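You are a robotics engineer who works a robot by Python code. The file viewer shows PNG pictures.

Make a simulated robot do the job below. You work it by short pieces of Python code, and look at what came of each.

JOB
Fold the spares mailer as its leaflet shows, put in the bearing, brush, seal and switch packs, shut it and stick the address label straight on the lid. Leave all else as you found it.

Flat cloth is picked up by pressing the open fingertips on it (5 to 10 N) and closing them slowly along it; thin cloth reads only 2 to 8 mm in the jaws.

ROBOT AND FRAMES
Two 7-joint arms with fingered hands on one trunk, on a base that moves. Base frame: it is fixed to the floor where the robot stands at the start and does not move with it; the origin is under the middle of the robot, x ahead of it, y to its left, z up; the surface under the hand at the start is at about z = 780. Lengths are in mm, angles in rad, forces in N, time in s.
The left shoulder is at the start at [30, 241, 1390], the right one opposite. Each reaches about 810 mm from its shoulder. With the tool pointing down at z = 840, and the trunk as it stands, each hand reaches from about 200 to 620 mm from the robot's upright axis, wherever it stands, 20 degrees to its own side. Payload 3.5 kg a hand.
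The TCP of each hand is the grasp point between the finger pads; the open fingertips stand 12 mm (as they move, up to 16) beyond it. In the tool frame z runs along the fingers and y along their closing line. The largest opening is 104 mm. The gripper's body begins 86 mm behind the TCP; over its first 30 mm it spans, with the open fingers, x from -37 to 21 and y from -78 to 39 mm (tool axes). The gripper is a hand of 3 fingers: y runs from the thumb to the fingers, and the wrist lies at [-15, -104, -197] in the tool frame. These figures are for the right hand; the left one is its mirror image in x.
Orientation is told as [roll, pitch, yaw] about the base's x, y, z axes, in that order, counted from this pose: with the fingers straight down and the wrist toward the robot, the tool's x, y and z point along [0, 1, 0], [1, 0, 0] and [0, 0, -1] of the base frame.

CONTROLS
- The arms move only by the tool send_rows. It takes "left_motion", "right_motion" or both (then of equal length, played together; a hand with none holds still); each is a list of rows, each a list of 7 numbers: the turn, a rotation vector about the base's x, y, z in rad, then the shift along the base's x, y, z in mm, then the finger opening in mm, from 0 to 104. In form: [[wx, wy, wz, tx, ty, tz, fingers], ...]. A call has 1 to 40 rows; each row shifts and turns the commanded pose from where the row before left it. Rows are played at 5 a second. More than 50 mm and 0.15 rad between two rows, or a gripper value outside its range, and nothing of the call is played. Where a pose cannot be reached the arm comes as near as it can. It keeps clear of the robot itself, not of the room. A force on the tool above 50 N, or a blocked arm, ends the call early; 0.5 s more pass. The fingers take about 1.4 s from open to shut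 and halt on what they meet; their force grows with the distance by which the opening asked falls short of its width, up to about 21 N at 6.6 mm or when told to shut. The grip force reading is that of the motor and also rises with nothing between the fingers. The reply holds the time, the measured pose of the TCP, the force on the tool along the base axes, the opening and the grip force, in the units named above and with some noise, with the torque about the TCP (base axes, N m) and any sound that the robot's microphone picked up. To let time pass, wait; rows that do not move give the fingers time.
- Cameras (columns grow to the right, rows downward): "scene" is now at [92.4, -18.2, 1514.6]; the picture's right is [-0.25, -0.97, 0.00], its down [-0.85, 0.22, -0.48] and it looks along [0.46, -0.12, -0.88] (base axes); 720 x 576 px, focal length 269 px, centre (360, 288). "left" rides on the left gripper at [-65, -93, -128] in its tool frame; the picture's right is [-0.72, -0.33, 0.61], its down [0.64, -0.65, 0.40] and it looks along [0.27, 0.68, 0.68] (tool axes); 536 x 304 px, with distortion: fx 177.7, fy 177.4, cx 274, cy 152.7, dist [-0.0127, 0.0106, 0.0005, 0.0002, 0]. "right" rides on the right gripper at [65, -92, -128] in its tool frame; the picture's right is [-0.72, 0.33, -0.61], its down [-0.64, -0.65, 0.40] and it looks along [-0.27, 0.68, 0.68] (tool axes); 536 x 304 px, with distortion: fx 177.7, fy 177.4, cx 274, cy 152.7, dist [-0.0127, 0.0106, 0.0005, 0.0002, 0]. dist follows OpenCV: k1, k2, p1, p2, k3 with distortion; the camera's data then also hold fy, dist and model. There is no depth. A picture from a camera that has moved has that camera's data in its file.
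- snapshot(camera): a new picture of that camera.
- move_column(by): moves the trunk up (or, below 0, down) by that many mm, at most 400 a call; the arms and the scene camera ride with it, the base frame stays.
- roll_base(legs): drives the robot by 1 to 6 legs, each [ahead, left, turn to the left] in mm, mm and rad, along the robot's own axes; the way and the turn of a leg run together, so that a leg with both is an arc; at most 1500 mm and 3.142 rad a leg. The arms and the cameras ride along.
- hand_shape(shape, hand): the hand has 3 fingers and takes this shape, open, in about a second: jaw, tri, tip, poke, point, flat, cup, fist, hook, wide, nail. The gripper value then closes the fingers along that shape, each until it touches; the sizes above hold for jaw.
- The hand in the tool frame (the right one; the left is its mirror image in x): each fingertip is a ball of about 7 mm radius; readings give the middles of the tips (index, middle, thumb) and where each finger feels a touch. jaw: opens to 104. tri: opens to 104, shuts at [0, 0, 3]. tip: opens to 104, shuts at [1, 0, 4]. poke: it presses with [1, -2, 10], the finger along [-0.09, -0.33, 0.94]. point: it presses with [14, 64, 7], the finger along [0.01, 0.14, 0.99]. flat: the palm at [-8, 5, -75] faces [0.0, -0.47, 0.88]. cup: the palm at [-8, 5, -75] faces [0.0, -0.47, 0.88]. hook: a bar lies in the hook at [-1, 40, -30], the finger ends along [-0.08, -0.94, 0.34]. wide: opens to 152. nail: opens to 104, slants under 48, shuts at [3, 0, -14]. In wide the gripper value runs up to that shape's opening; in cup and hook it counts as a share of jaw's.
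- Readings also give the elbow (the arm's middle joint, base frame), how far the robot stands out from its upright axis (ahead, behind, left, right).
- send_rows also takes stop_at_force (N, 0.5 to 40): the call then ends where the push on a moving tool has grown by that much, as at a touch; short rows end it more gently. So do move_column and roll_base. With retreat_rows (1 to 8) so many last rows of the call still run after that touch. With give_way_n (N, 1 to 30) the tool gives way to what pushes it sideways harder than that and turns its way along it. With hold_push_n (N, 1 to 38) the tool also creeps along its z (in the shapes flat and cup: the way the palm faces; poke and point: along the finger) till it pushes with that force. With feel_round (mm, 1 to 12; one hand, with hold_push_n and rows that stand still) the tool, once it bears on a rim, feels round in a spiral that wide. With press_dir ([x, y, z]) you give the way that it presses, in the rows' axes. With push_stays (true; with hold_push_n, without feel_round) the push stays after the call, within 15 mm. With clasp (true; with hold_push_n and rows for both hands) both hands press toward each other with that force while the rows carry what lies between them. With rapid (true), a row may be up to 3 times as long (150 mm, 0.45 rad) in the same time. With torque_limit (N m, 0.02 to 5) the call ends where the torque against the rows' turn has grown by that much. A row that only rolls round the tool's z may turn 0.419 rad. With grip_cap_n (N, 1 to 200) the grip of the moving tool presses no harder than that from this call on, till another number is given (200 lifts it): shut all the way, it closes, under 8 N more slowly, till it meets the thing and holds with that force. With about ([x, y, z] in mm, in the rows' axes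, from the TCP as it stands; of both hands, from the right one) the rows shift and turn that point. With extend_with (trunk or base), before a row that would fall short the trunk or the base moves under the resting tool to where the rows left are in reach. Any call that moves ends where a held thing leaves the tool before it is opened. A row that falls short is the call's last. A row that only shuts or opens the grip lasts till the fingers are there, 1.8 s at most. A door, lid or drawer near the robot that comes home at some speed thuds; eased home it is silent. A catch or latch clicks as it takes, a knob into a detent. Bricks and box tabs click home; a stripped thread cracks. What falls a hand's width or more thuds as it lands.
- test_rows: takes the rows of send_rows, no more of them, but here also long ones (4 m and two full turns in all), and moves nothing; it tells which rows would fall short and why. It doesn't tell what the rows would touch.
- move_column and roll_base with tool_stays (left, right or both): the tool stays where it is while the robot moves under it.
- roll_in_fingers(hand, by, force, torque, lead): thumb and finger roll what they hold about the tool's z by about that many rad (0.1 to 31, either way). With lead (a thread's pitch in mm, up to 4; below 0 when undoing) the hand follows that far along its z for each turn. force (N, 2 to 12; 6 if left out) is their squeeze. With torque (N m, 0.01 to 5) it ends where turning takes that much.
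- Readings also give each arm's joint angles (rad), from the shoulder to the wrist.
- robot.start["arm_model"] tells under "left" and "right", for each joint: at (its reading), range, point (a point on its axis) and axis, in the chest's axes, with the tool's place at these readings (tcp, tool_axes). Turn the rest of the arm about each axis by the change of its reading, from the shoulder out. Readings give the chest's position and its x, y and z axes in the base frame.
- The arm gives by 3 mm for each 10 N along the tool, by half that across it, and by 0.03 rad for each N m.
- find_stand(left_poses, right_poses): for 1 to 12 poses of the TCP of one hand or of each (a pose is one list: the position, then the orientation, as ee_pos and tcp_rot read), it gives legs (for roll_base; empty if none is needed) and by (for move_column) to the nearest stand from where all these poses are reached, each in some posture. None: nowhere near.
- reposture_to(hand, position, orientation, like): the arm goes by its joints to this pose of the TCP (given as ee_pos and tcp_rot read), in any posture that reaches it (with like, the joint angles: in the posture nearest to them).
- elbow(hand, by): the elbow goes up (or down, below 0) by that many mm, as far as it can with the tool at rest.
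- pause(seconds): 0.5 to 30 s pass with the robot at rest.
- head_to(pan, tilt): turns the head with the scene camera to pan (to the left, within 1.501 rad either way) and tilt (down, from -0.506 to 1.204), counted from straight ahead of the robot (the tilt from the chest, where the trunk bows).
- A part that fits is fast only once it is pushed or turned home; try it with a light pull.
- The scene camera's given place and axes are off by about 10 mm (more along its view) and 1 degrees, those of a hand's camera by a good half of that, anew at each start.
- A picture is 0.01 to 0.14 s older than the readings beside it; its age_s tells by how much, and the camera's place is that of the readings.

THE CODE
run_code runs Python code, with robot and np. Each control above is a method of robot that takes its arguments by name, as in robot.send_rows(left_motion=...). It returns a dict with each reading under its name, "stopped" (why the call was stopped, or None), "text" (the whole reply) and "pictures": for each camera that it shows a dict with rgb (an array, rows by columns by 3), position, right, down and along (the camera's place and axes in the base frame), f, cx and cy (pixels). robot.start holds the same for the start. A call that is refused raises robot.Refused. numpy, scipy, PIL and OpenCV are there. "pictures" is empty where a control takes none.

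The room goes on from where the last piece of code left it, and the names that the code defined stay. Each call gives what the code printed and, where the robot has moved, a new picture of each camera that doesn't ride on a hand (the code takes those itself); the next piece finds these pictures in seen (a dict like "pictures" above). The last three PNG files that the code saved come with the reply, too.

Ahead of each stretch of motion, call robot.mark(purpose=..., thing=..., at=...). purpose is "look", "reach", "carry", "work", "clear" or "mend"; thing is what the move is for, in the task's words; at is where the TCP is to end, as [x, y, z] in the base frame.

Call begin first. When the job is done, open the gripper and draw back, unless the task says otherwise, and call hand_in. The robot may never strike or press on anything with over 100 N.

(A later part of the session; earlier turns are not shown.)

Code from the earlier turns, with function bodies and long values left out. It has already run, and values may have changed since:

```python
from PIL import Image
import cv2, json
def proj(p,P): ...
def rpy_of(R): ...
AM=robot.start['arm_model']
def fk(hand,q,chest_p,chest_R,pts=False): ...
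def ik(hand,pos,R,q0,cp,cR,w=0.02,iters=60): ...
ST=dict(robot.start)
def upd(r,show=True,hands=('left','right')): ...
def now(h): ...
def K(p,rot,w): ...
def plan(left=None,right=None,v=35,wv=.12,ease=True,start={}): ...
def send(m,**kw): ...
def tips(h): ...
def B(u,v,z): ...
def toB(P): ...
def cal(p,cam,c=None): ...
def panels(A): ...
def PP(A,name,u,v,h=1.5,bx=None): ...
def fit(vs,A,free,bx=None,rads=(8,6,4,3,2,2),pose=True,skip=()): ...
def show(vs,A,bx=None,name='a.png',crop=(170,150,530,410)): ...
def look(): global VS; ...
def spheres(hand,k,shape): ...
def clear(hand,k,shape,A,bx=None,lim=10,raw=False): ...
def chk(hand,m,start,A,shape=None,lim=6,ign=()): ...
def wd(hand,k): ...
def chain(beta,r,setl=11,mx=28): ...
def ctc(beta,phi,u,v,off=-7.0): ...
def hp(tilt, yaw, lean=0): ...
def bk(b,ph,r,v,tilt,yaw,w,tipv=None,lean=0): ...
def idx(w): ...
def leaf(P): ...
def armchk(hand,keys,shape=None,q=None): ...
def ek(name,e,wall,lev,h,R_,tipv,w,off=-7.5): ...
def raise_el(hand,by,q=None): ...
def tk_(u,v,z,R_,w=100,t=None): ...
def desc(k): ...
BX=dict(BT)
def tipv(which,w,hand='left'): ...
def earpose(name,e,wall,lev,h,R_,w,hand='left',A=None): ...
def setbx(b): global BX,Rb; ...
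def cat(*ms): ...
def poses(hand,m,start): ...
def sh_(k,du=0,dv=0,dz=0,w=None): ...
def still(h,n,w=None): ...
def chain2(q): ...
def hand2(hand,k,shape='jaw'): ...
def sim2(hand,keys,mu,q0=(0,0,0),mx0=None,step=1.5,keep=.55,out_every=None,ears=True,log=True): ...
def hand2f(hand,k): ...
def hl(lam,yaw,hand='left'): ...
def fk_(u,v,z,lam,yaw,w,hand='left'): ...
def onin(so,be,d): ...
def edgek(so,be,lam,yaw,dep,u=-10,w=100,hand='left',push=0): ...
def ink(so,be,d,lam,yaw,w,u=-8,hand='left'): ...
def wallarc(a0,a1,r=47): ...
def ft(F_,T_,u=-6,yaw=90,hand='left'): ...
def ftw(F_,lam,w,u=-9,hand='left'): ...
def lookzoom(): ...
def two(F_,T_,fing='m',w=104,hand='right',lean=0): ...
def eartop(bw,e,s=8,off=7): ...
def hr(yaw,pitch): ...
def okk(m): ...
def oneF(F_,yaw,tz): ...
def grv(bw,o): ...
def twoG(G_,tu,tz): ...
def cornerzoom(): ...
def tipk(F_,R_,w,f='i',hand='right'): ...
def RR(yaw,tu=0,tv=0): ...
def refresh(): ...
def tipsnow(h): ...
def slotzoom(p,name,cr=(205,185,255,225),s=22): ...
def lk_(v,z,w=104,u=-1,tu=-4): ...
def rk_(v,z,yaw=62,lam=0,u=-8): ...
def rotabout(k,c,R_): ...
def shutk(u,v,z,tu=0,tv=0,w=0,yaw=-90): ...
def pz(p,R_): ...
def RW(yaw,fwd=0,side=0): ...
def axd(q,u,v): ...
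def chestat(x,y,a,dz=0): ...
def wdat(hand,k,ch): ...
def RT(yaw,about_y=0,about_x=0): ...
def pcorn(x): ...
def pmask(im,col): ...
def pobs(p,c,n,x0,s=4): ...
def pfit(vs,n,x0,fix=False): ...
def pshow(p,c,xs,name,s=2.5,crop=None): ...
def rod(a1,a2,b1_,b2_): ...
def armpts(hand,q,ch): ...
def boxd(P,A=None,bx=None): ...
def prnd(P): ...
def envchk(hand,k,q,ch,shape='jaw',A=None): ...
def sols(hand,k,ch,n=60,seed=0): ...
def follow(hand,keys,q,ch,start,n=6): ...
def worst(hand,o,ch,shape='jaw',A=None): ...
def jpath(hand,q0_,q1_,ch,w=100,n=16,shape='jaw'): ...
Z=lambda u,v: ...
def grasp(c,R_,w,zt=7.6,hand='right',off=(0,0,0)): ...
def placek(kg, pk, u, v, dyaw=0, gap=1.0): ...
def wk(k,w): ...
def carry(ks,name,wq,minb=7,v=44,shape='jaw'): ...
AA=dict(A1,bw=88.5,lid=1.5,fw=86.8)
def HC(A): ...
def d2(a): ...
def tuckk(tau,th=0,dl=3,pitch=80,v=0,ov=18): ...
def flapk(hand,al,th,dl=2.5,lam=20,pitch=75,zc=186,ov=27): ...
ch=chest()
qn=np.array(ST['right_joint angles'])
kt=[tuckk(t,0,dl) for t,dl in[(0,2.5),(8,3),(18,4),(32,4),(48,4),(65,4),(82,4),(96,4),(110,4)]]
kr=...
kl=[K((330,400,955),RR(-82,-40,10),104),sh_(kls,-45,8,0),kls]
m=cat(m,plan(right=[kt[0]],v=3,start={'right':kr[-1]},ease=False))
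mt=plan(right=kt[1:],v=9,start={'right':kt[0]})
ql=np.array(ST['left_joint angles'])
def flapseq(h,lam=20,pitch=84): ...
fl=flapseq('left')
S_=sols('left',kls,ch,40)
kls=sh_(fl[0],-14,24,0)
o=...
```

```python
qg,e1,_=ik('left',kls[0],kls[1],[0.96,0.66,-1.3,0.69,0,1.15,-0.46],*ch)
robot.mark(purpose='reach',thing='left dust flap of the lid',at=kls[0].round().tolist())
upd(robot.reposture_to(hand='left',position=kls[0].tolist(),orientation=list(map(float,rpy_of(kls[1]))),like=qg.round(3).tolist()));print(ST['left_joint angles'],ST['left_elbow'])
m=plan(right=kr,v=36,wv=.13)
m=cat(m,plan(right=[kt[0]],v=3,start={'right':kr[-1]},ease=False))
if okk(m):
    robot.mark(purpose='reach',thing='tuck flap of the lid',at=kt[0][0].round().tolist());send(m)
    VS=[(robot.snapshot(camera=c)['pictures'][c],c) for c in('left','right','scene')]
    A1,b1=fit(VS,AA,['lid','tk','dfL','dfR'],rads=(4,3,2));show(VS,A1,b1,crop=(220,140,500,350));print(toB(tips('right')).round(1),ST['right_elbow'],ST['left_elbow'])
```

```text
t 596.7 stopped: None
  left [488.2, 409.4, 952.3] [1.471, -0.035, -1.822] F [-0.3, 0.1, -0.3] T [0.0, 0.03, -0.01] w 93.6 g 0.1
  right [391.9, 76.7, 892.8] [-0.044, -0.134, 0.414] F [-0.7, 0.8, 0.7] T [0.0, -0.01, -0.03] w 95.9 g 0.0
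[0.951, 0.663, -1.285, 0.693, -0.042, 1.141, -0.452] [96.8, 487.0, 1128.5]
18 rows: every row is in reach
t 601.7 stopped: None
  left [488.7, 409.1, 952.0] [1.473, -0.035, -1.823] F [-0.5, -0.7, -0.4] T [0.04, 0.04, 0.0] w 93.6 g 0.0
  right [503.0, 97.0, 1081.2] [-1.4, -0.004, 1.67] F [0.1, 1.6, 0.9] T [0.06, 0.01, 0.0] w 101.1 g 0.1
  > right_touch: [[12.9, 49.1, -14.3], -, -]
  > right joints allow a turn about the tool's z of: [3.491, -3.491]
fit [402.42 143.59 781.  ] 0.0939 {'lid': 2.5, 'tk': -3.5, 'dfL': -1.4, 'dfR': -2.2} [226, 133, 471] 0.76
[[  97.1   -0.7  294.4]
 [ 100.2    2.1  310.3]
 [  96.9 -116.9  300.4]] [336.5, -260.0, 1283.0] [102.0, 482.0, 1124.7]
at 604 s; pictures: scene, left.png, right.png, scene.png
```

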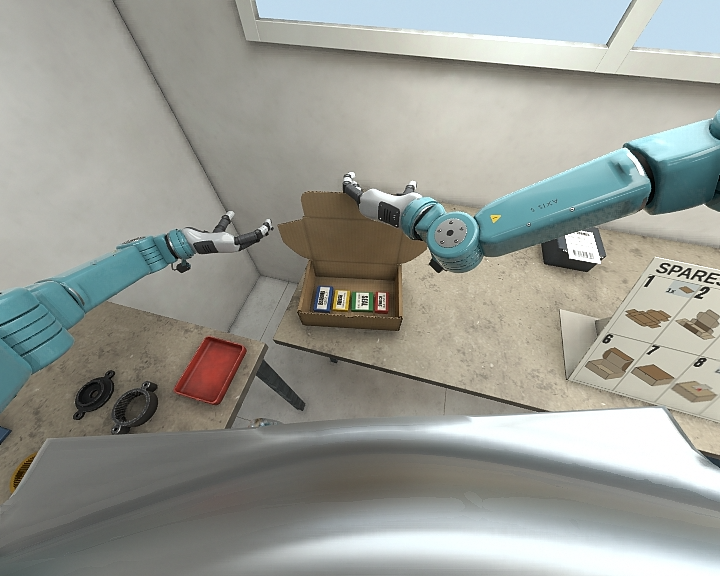

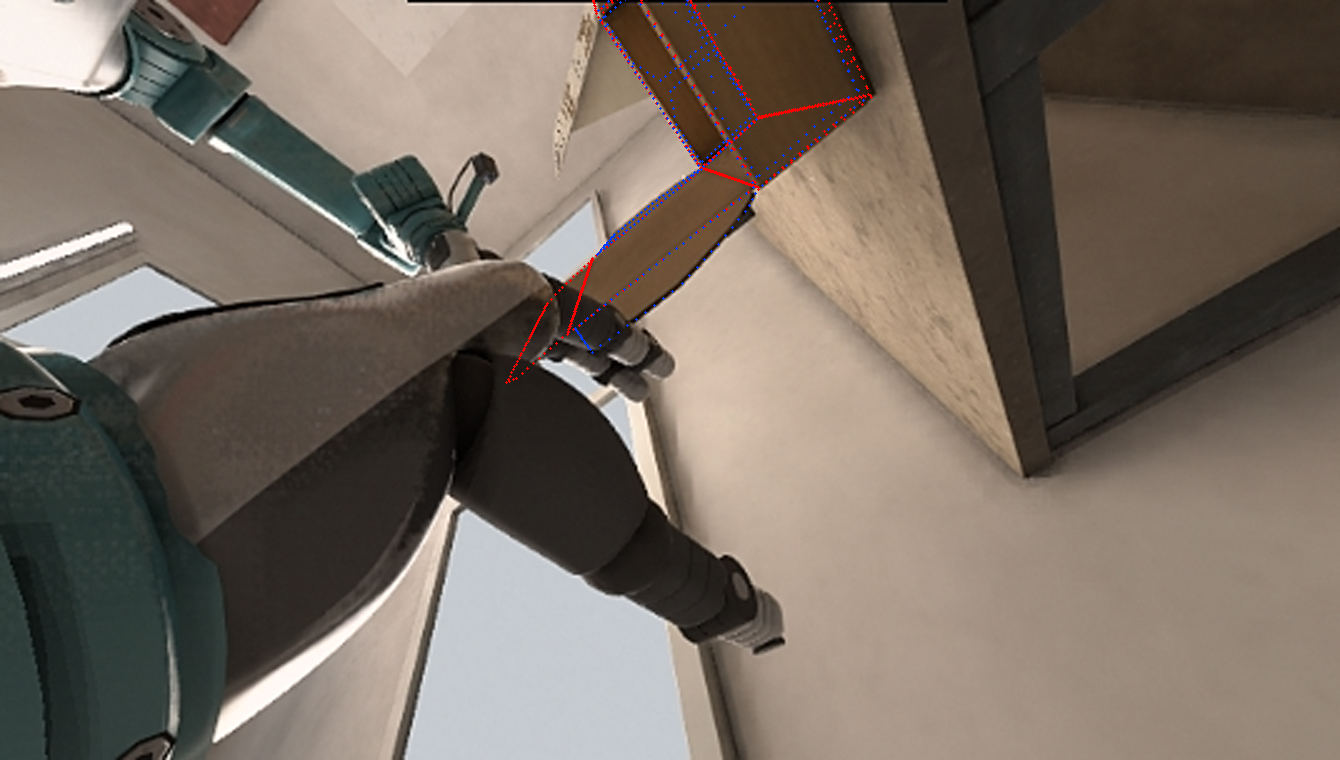

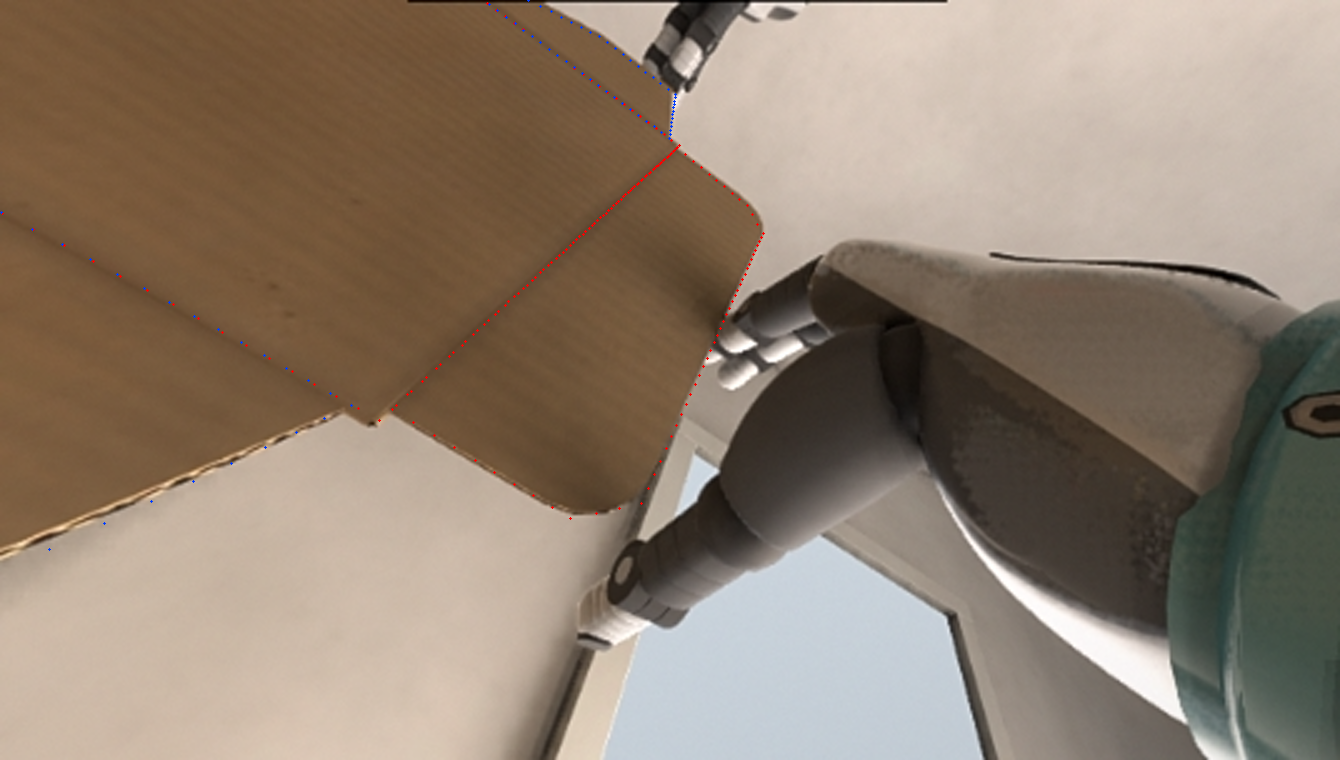

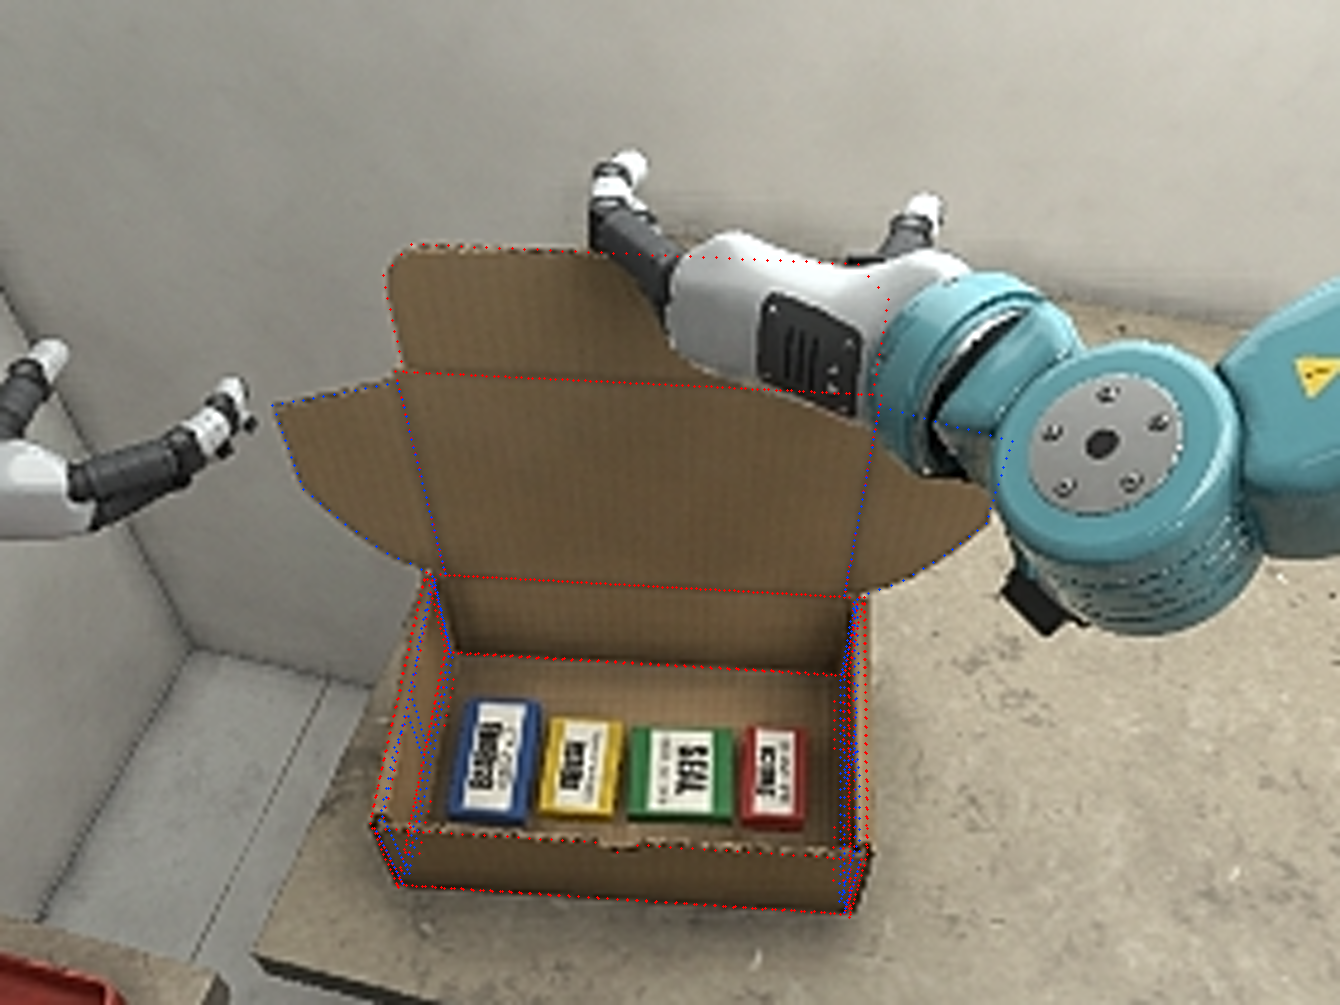

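```python
import inspect
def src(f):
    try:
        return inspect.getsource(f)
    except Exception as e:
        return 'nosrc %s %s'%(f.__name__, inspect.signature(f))
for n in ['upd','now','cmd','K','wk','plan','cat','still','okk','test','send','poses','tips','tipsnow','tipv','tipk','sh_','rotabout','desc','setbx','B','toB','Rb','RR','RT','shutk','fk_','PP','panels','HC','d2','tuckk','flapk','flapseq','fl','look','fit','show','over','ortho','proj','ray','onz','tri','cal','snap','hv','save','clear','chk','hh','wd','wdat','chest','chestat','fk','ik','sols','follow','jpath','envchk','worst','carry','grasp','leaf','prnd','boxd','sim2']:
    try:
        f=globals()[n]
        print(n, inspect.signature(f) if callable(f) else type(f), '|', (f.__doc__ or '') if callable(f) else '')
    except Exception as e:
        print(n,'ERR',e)
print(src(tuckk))
print(BX,AA)
```

```text
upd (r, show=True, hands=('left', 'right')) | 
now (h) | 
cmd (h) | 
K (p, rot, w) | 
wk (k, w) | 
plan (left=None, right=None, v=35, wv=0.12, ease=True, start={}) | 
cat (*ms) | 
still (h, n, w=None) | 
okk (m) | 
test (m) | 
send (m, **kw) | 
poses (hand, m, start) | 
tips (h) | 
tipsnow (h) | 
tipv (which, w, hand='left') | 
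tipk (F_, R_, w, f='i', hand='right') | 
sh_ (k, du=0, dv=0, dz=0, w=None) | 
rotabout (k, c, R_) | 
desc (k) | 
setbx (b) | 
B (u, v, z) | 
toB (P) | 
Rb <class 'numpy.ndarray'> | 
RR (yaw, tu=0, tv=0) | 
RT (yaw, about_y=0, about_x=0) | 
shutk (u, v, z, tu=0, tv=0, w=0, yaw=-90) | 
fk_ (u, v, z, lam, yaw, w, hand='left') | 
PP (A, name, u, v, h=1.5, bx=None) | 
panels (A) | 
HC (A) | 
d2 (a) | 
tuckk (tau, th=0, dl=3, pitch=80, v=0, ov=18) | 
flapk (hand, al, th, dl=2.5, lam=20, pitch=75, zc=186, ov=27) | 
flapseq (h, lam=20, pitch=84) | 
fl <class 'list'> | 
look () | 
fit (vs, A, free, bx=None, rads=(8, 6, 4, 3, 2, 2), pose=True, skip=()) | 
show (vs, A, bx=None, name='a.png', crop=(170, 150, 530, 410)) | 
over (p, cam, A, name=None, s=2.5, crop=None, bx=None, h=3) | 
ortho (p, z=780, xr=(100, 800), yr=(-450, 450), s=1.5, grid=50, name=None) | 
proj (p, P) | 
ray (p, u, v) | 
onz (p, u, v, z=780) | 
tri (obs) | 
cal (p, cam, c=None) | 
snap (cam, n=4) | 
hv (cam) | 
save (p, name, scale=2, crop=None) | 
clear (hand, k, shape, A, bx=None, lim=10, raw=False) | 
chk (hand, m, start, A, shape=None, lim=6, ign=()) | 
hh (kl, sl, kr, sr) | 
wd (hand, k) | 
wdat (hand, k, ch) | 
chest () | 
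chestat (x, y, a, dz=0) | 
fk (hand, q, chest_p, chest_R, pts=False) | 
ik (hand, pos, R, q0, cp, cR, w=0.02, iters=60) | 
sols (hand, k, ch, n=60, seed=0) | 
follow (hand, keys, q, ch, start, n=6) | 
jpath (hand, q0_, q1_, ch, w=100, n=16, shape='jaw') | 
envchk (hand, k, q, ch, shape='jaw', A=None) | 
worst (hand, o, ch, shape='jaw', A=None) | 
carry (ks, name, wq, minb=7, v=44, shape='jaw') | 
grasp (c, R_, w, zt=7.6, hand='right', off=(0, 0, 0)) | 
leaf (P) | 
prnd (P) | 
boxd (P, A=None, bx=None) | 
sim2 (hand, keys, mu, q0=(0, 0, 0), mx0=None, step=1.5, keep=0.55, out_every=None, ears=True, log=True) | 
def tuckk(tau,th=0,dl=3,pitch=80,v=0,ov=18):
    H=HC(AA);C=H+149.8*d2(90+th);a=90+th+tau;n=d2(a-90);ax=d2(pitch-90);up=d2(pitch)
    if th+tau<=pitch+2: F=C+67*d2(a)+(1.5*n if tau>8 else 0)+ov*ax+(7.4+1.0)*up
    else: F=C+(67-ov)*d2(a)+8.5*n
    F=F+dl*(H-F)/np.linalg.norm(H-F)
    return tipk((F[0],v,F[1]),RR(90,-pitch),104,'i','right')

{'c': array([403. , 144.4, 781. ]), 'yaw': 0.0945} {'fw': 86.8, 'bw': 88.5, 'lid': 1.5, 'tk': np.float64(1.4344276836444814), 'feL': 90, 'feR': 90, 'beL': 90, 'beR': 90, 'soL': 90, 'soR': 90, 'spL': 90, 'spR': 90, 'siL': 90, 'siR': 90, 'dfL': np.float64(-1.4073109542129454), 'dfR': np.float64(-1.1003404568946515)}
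at 604 s; pictures: none, as the robot has not moved
```

```python
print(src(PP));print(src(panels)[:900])
for k in kt: print(desc(k))
print('now',desc(now('right')),desc(now('left')))
look();show(VS,AA,crop=(220,140,500,350))
```

```text
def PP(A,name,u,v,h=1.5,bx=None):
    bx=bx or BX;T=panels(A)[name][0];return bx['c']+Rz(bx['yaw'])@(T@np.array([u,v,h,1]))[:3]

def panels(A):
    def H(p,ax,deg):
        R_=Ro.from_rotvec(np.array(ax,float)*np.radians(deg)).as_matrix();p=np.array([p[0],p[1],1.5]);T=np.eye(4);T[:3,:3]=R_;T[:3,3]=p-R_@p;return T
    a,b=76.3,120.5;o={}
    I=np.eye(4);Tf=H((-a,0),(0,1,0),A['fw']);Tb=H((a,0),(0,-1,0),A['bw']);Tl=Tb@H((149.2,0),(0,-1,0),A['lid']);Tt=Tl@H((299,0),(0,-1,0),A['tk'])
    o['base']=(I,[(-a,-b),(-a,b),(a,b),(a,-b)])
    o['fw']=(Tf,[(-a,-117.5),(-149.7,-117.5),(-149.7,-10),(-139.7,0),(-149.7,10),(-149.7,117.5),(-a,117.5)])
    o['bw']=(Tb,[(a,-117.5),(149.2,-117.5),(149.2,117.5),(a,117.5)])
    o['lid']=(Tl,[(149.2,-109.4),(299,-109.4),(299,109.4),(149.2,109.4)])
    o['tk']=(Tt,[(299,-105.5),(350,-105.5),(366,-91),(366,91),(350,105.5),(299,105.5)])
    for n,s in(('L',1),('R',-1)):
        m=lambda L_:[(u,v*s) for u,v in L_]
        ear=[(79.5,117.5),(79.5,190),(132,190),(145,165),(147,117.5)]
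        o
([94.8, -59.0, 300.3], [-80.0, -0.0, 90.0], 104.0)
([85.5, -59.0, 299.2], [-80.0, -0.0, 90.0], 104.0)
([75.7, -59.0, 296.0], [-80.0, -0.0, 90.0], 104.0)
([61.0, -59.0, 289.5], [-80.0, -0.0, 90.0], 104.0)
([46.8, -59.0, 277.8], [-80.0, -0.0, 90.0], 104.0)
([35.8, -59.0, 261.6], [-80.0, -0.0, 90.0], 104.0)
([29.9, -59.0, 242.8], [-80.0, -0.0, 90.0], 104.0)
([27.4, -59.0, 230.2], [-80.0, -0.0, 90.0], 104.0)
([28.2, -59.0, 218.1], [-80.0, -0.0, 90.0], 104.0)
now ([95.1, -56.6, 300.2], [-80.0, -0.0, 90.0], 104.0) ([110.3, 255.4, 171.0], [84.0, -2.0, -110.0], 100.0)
at 614 s; pictures: left.png, right.png, scene.png
```

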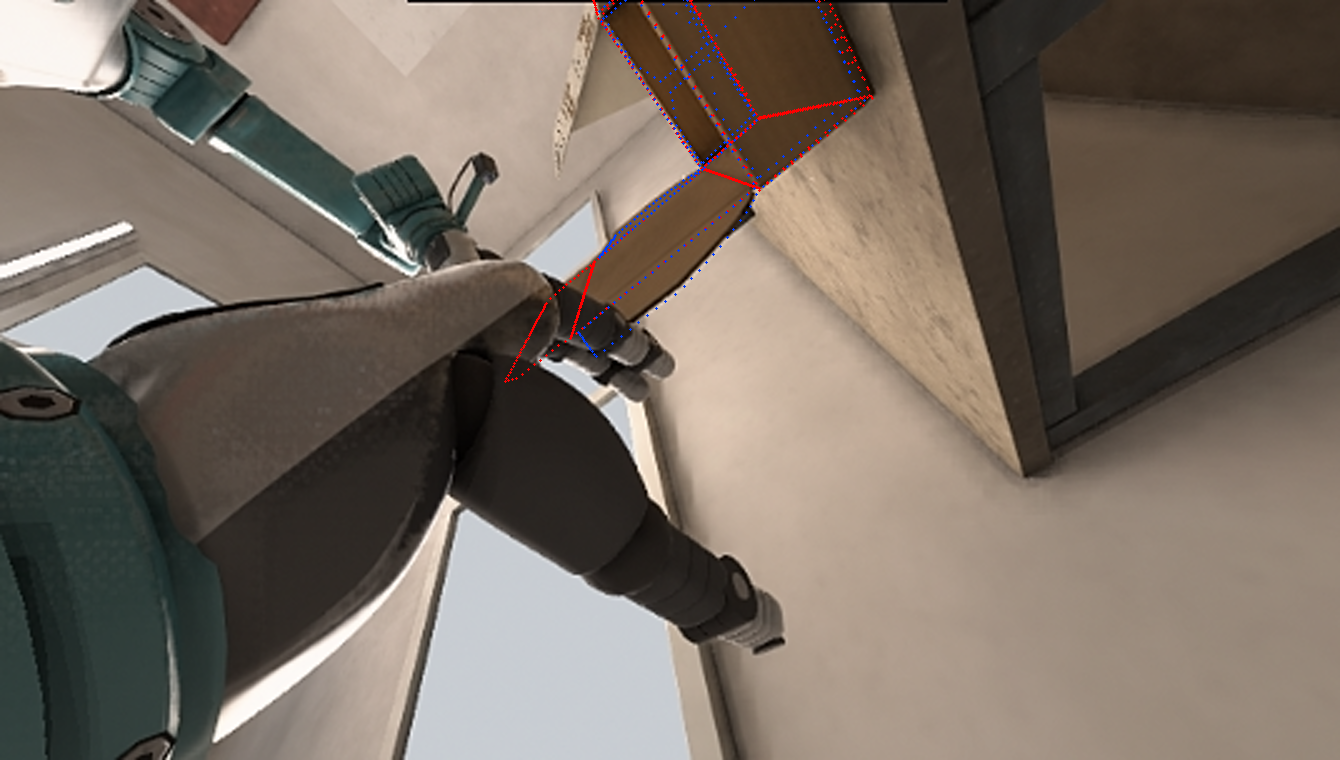

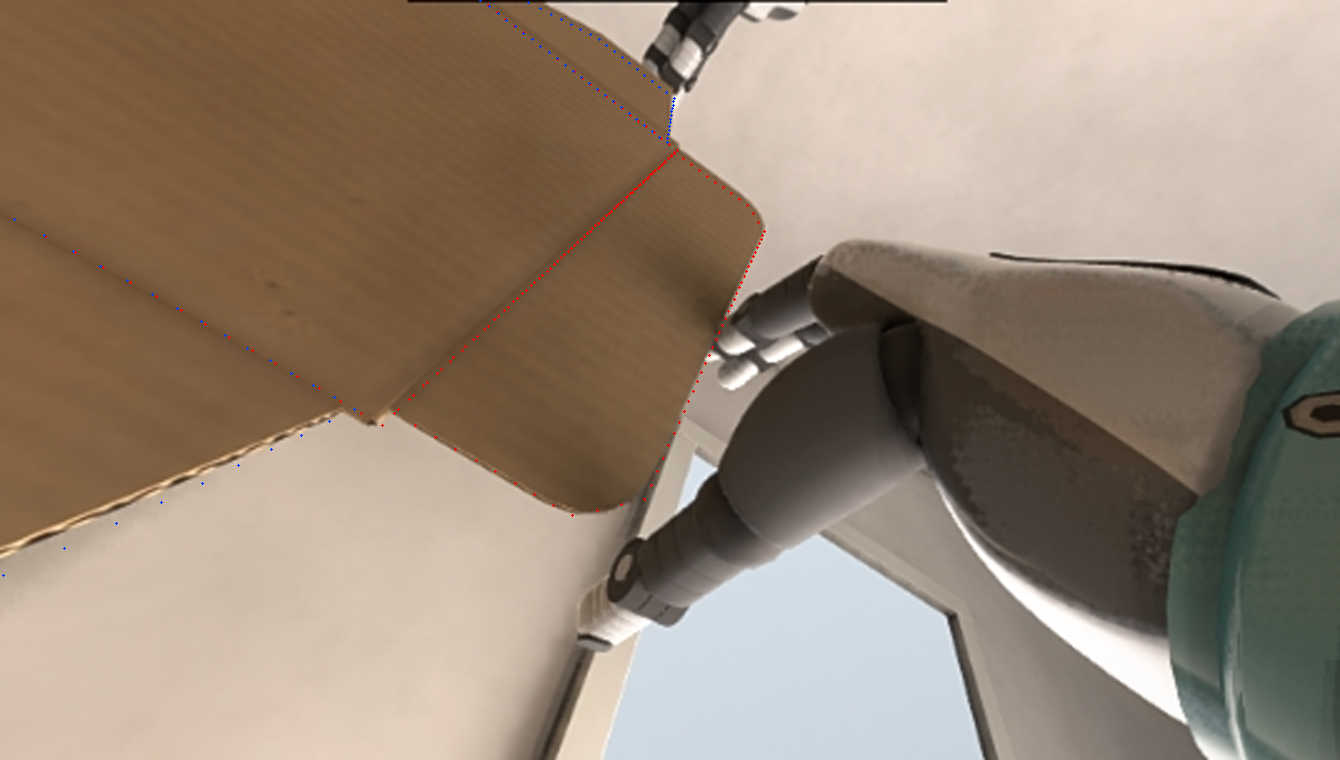

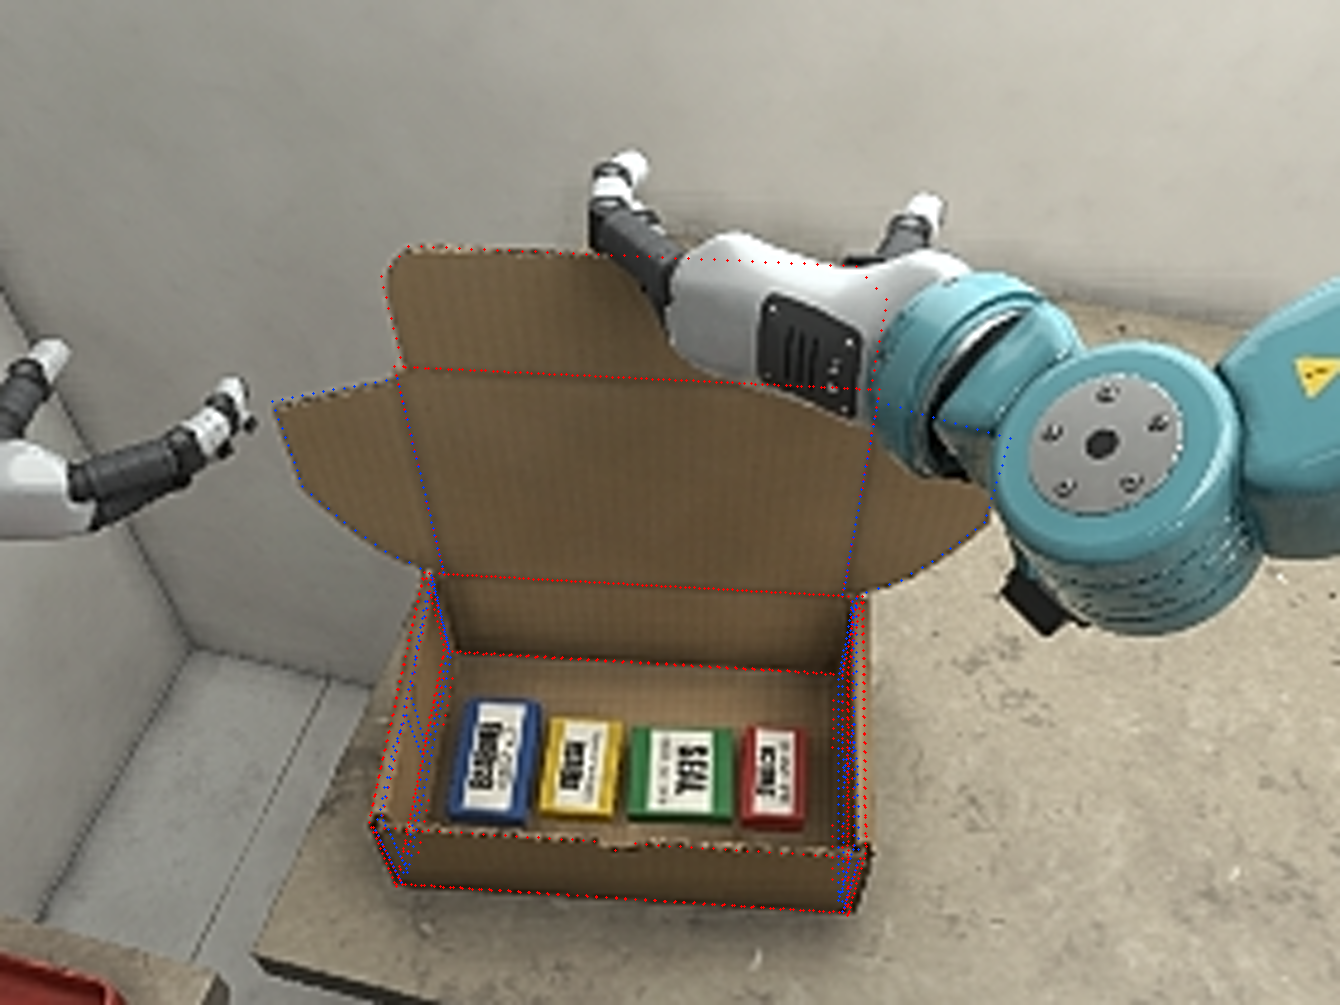

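```python
for A0_ in (AA,dict(AA,lid=4,tk=-5),dict(AA,lid=-1,tk=6)):
    A1,b1=fit(VS,A0_,['lid','tk','dfL','dfR'],pose=False)
A1,b1=fit(VS[1:2],AA,['lid','tk','dfL','dfR'],pose=False)
A1,b1=fit(VS[0:1],AA,['lid','tk','dfL'],pose=False)
A1,b1=fit(VS,AA,['lid','tk','dfL','dfR'])
print(ST['right_wrist_force'],clear('right',now('right'),'jaw',AA,lim=30))
print(tips('right'),toB(tips('right')).round(1))
```

```text
fit [403.  144.4 781. ] 0.0945 {'lid': 2.9, 'tk': -3.2, 'dfL': -1.0, 'dfR': -1.4} [206, 128, 455] 0.82
fit [403.  144.4 781. ] 0.0945 {'lid': 2.9, 'tk': -2.8, 'dfL': -1.0, 'dfR': -1.4} [205, 128, 456] 0.8
fit [403.  144.4 781. ] 0.0945 {'lid': 2.9, 'tk': -3.3, 'dfL': -1.0, 'dfR': -1.4} [206, 128, 454] 0.82
fit [403.  144.4 781. ] 0.0945 {'lid': 3.6, 'tk': -8.0, 'dfL': -1.2, 'dfR': -1.5} [121] 0.34
fit [403.  144.4 781. ] 0.0945 {'lid': 2.7, 'tk': -5.5, 'dfL': -0.8} [203] 0.8
fit [402.41 143.65 781.  ] 0.0961 {'lid': 2.6, 'tk': -2.9, 'dfL': -1.7, 'dfR': -1.7} [213, 134, 457] 0.82
[0.1, 1.6, 0.9] {'tk': (-3.7, [7, 60, -18])}
[[ 499.77  152.88 1075.44]
 [ 502.51  155.9  1091.27]
 [ 510.46   37.14 1081.41]] [[  97.1   -0.7  294.4]
 [ 100.2    2.1  310.3]
 [  96.9 -116.9  300.4]]
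at 614 s; pictures: none, as the robot has not moved
```

```python
r=robot.snapshot(camera='right');print(r.keys());print(r['text'][:1500])
```

```text
dict_keys(['stopped', 'text', 'taken', 'pictures'])
taken
at 616 s; pictures: none, as the robot has not moved
```

```python
kd=[tuckk(t,th,dl) for t,th,dl in[(0,3,1.8),(2,7,1.6),(4.5,12,1.6)]]
for k in kd: print(desc(k),wd('right',k))
m=plan(right=kd,v=9,start={'right':kt[0]})
if okk(m):
    robot.mark(purpose='work',thing='mailer tuck flap',at=kd[-1][0].tolist())
    send(m)
    look();A1,b1=fit(VS,dict(AA,lid=13.5,tk=4),['lid','tk','dfL','dfR'],pose=False);A2,_=fit(VS[1:2],A1,['lid','tk','dfL','dfR'],pose=False);show(VS,A1,crop=(220,140,500,350))
```

```text
([83.6, -59.0, 300.7], [-80.0, -0.0, 90.0], 104.0) 348.9
([66.3, -59.0, 299.3], [-80.0, -0.0, 90.0], 104.0) 335.6
([45.0, -59.0, 295.2], [-80.0, -0.0, 90.0], 104.0) 320.9
7 rows: every row is in reach
t 619.9 stopped: None
  left [488.7, 409.1, 952.1] [1.473, -0.035, -1.823] F [0.3, 0.1, 0.0] T [0.02, -0.01, 0.01] w 93.6 g 0.1
  right [452.8, 91.5, 1078.8] [-1.401, -0.004, 1.668] F [0.3, -0.4, 1.4] T [0.08, 0.02, -0.04] w 104.0 g 0.0
  > right_touch: [[12.2, 57.0, -4.7], -, -]
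  > right joints allow a turn about the tool's z of: [3.491, -3.316]
fit [403.  144.4 781. ] 0.0945 {'lid': 13.2, 'tk': -2.4, 'dfL': -1.0, 'dfR': -1.2} [221, 142, 418] 0.77
fit [403.  144.4 781. ] 0.0945 {'lid': 14.0, 'tk': -5.8, 'dfL': -1.3, 'dfR': 0.7} [127] 0.35
at 629 s; pictures: scene, left.png, right.png, scene.png
```

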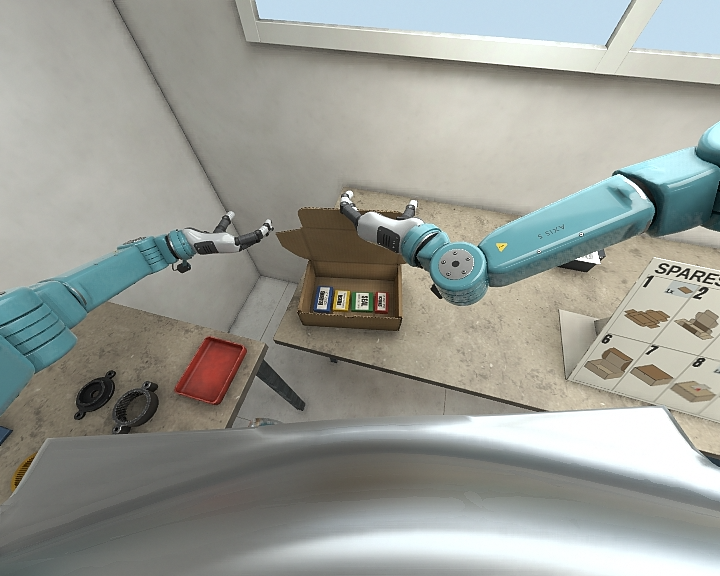

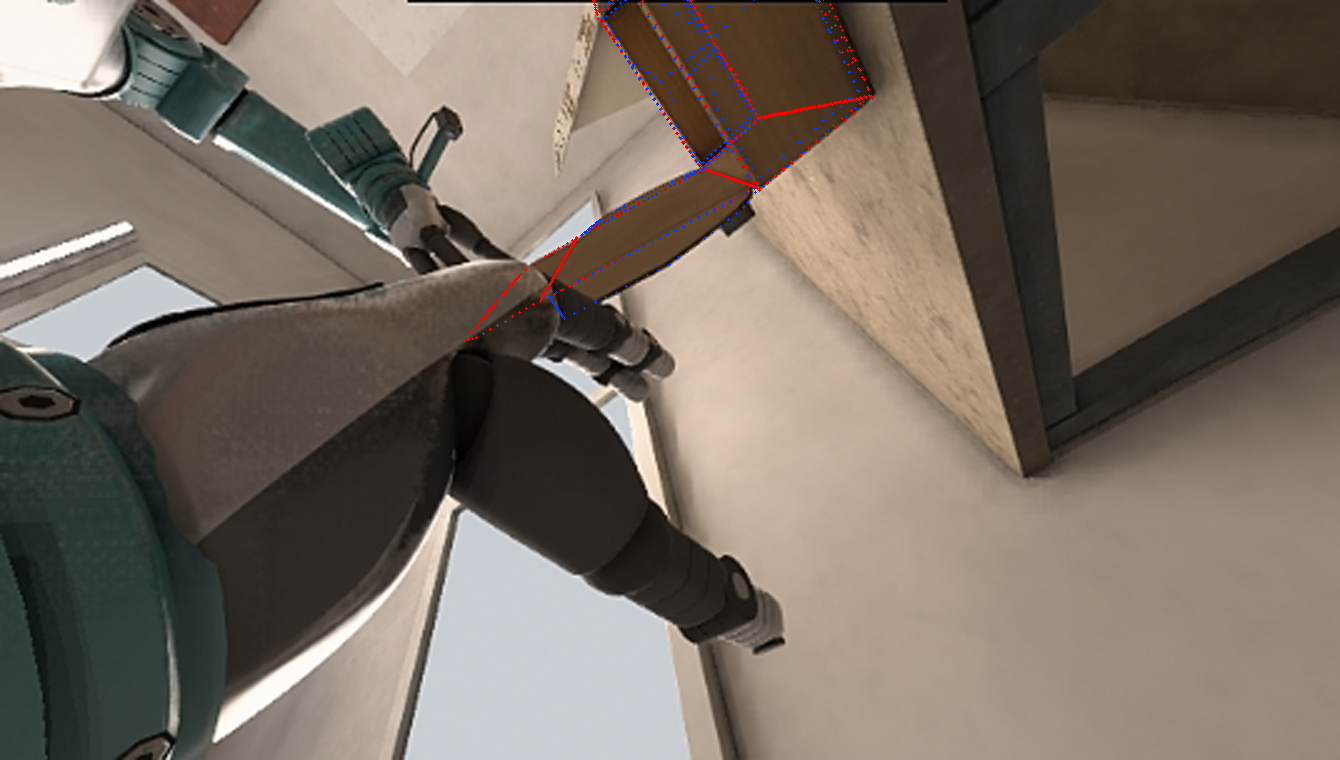

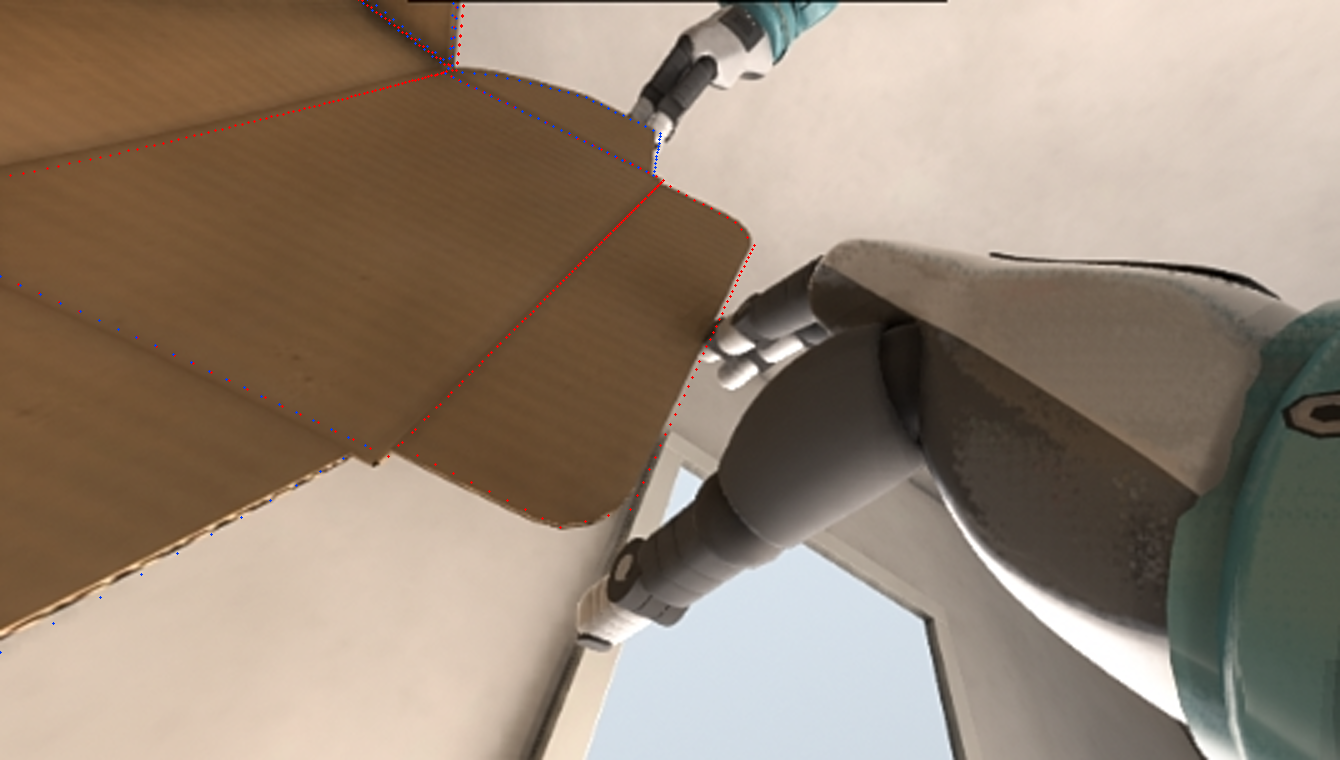

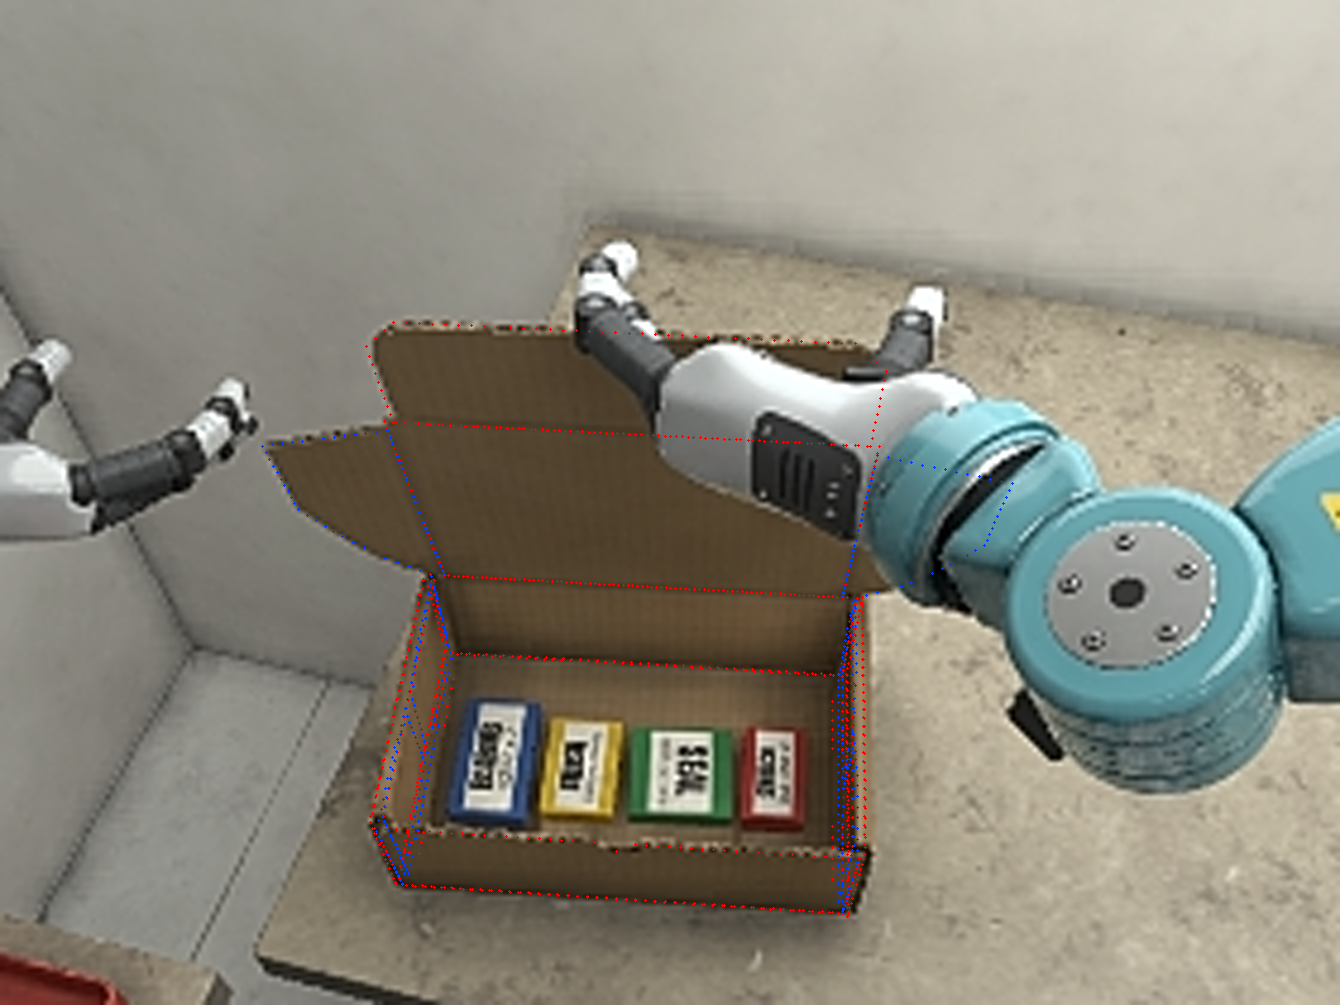

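```python
def zoomcmp(p,cam,crop,As,s=8,name='z.png'):
    im=cv2.resize(p['rgb'][crop[1]:crop[3],crop[0]:crop[2]],None,fx=s,fy=s,interpolation=cv2.INTER_CUBIC)
    im=np.clip((im/255.)**.75*255*1.1,0,255).astype(np.uint8)
    q=cal(p,cam)
    for A_,col in zip(As,[(255,0,0),(0,255,0),(0,80,255)]):
        for nm_ in('lid','tk'):
            T,Pg=panels(A_)[nm_];W=np.array([PP(A_,nm_,u,v,1.5) for u,v in Pg])
            for a_,b_ in zip(W,np.roll(W,-1,0)):
                n=max(2,int(np.linalg.norm(b_-a_)/5));uv=(proj(q,a_+np.linspace(0,1,n)[:,None]*(b_-a_))-crop[:2])*s
                for u,v in uv:
                    if abs(u)<5000 and abs(v)<5000: cv2.circle(im,(int(u),int(v)),1,col,-1)
    Image.fromarray(im).save(name)
As=[dict(A1,lid=13.5,tk=-5),dict(A1,lid=12,tk=4)]
zoomcmp(VS[0][0],'left',(170,55,320,150),As,8,'z1.png')
zoomcmp(VS[1][0],'right',(110,50,330,230),As,5,'z2.png')
zoomcmp(VS[2][0],'scene',(265,195,375,275),As,11,'z3.png')
```

```text
at 629 s; pictures: z1.png, z2.png, z3.png
```

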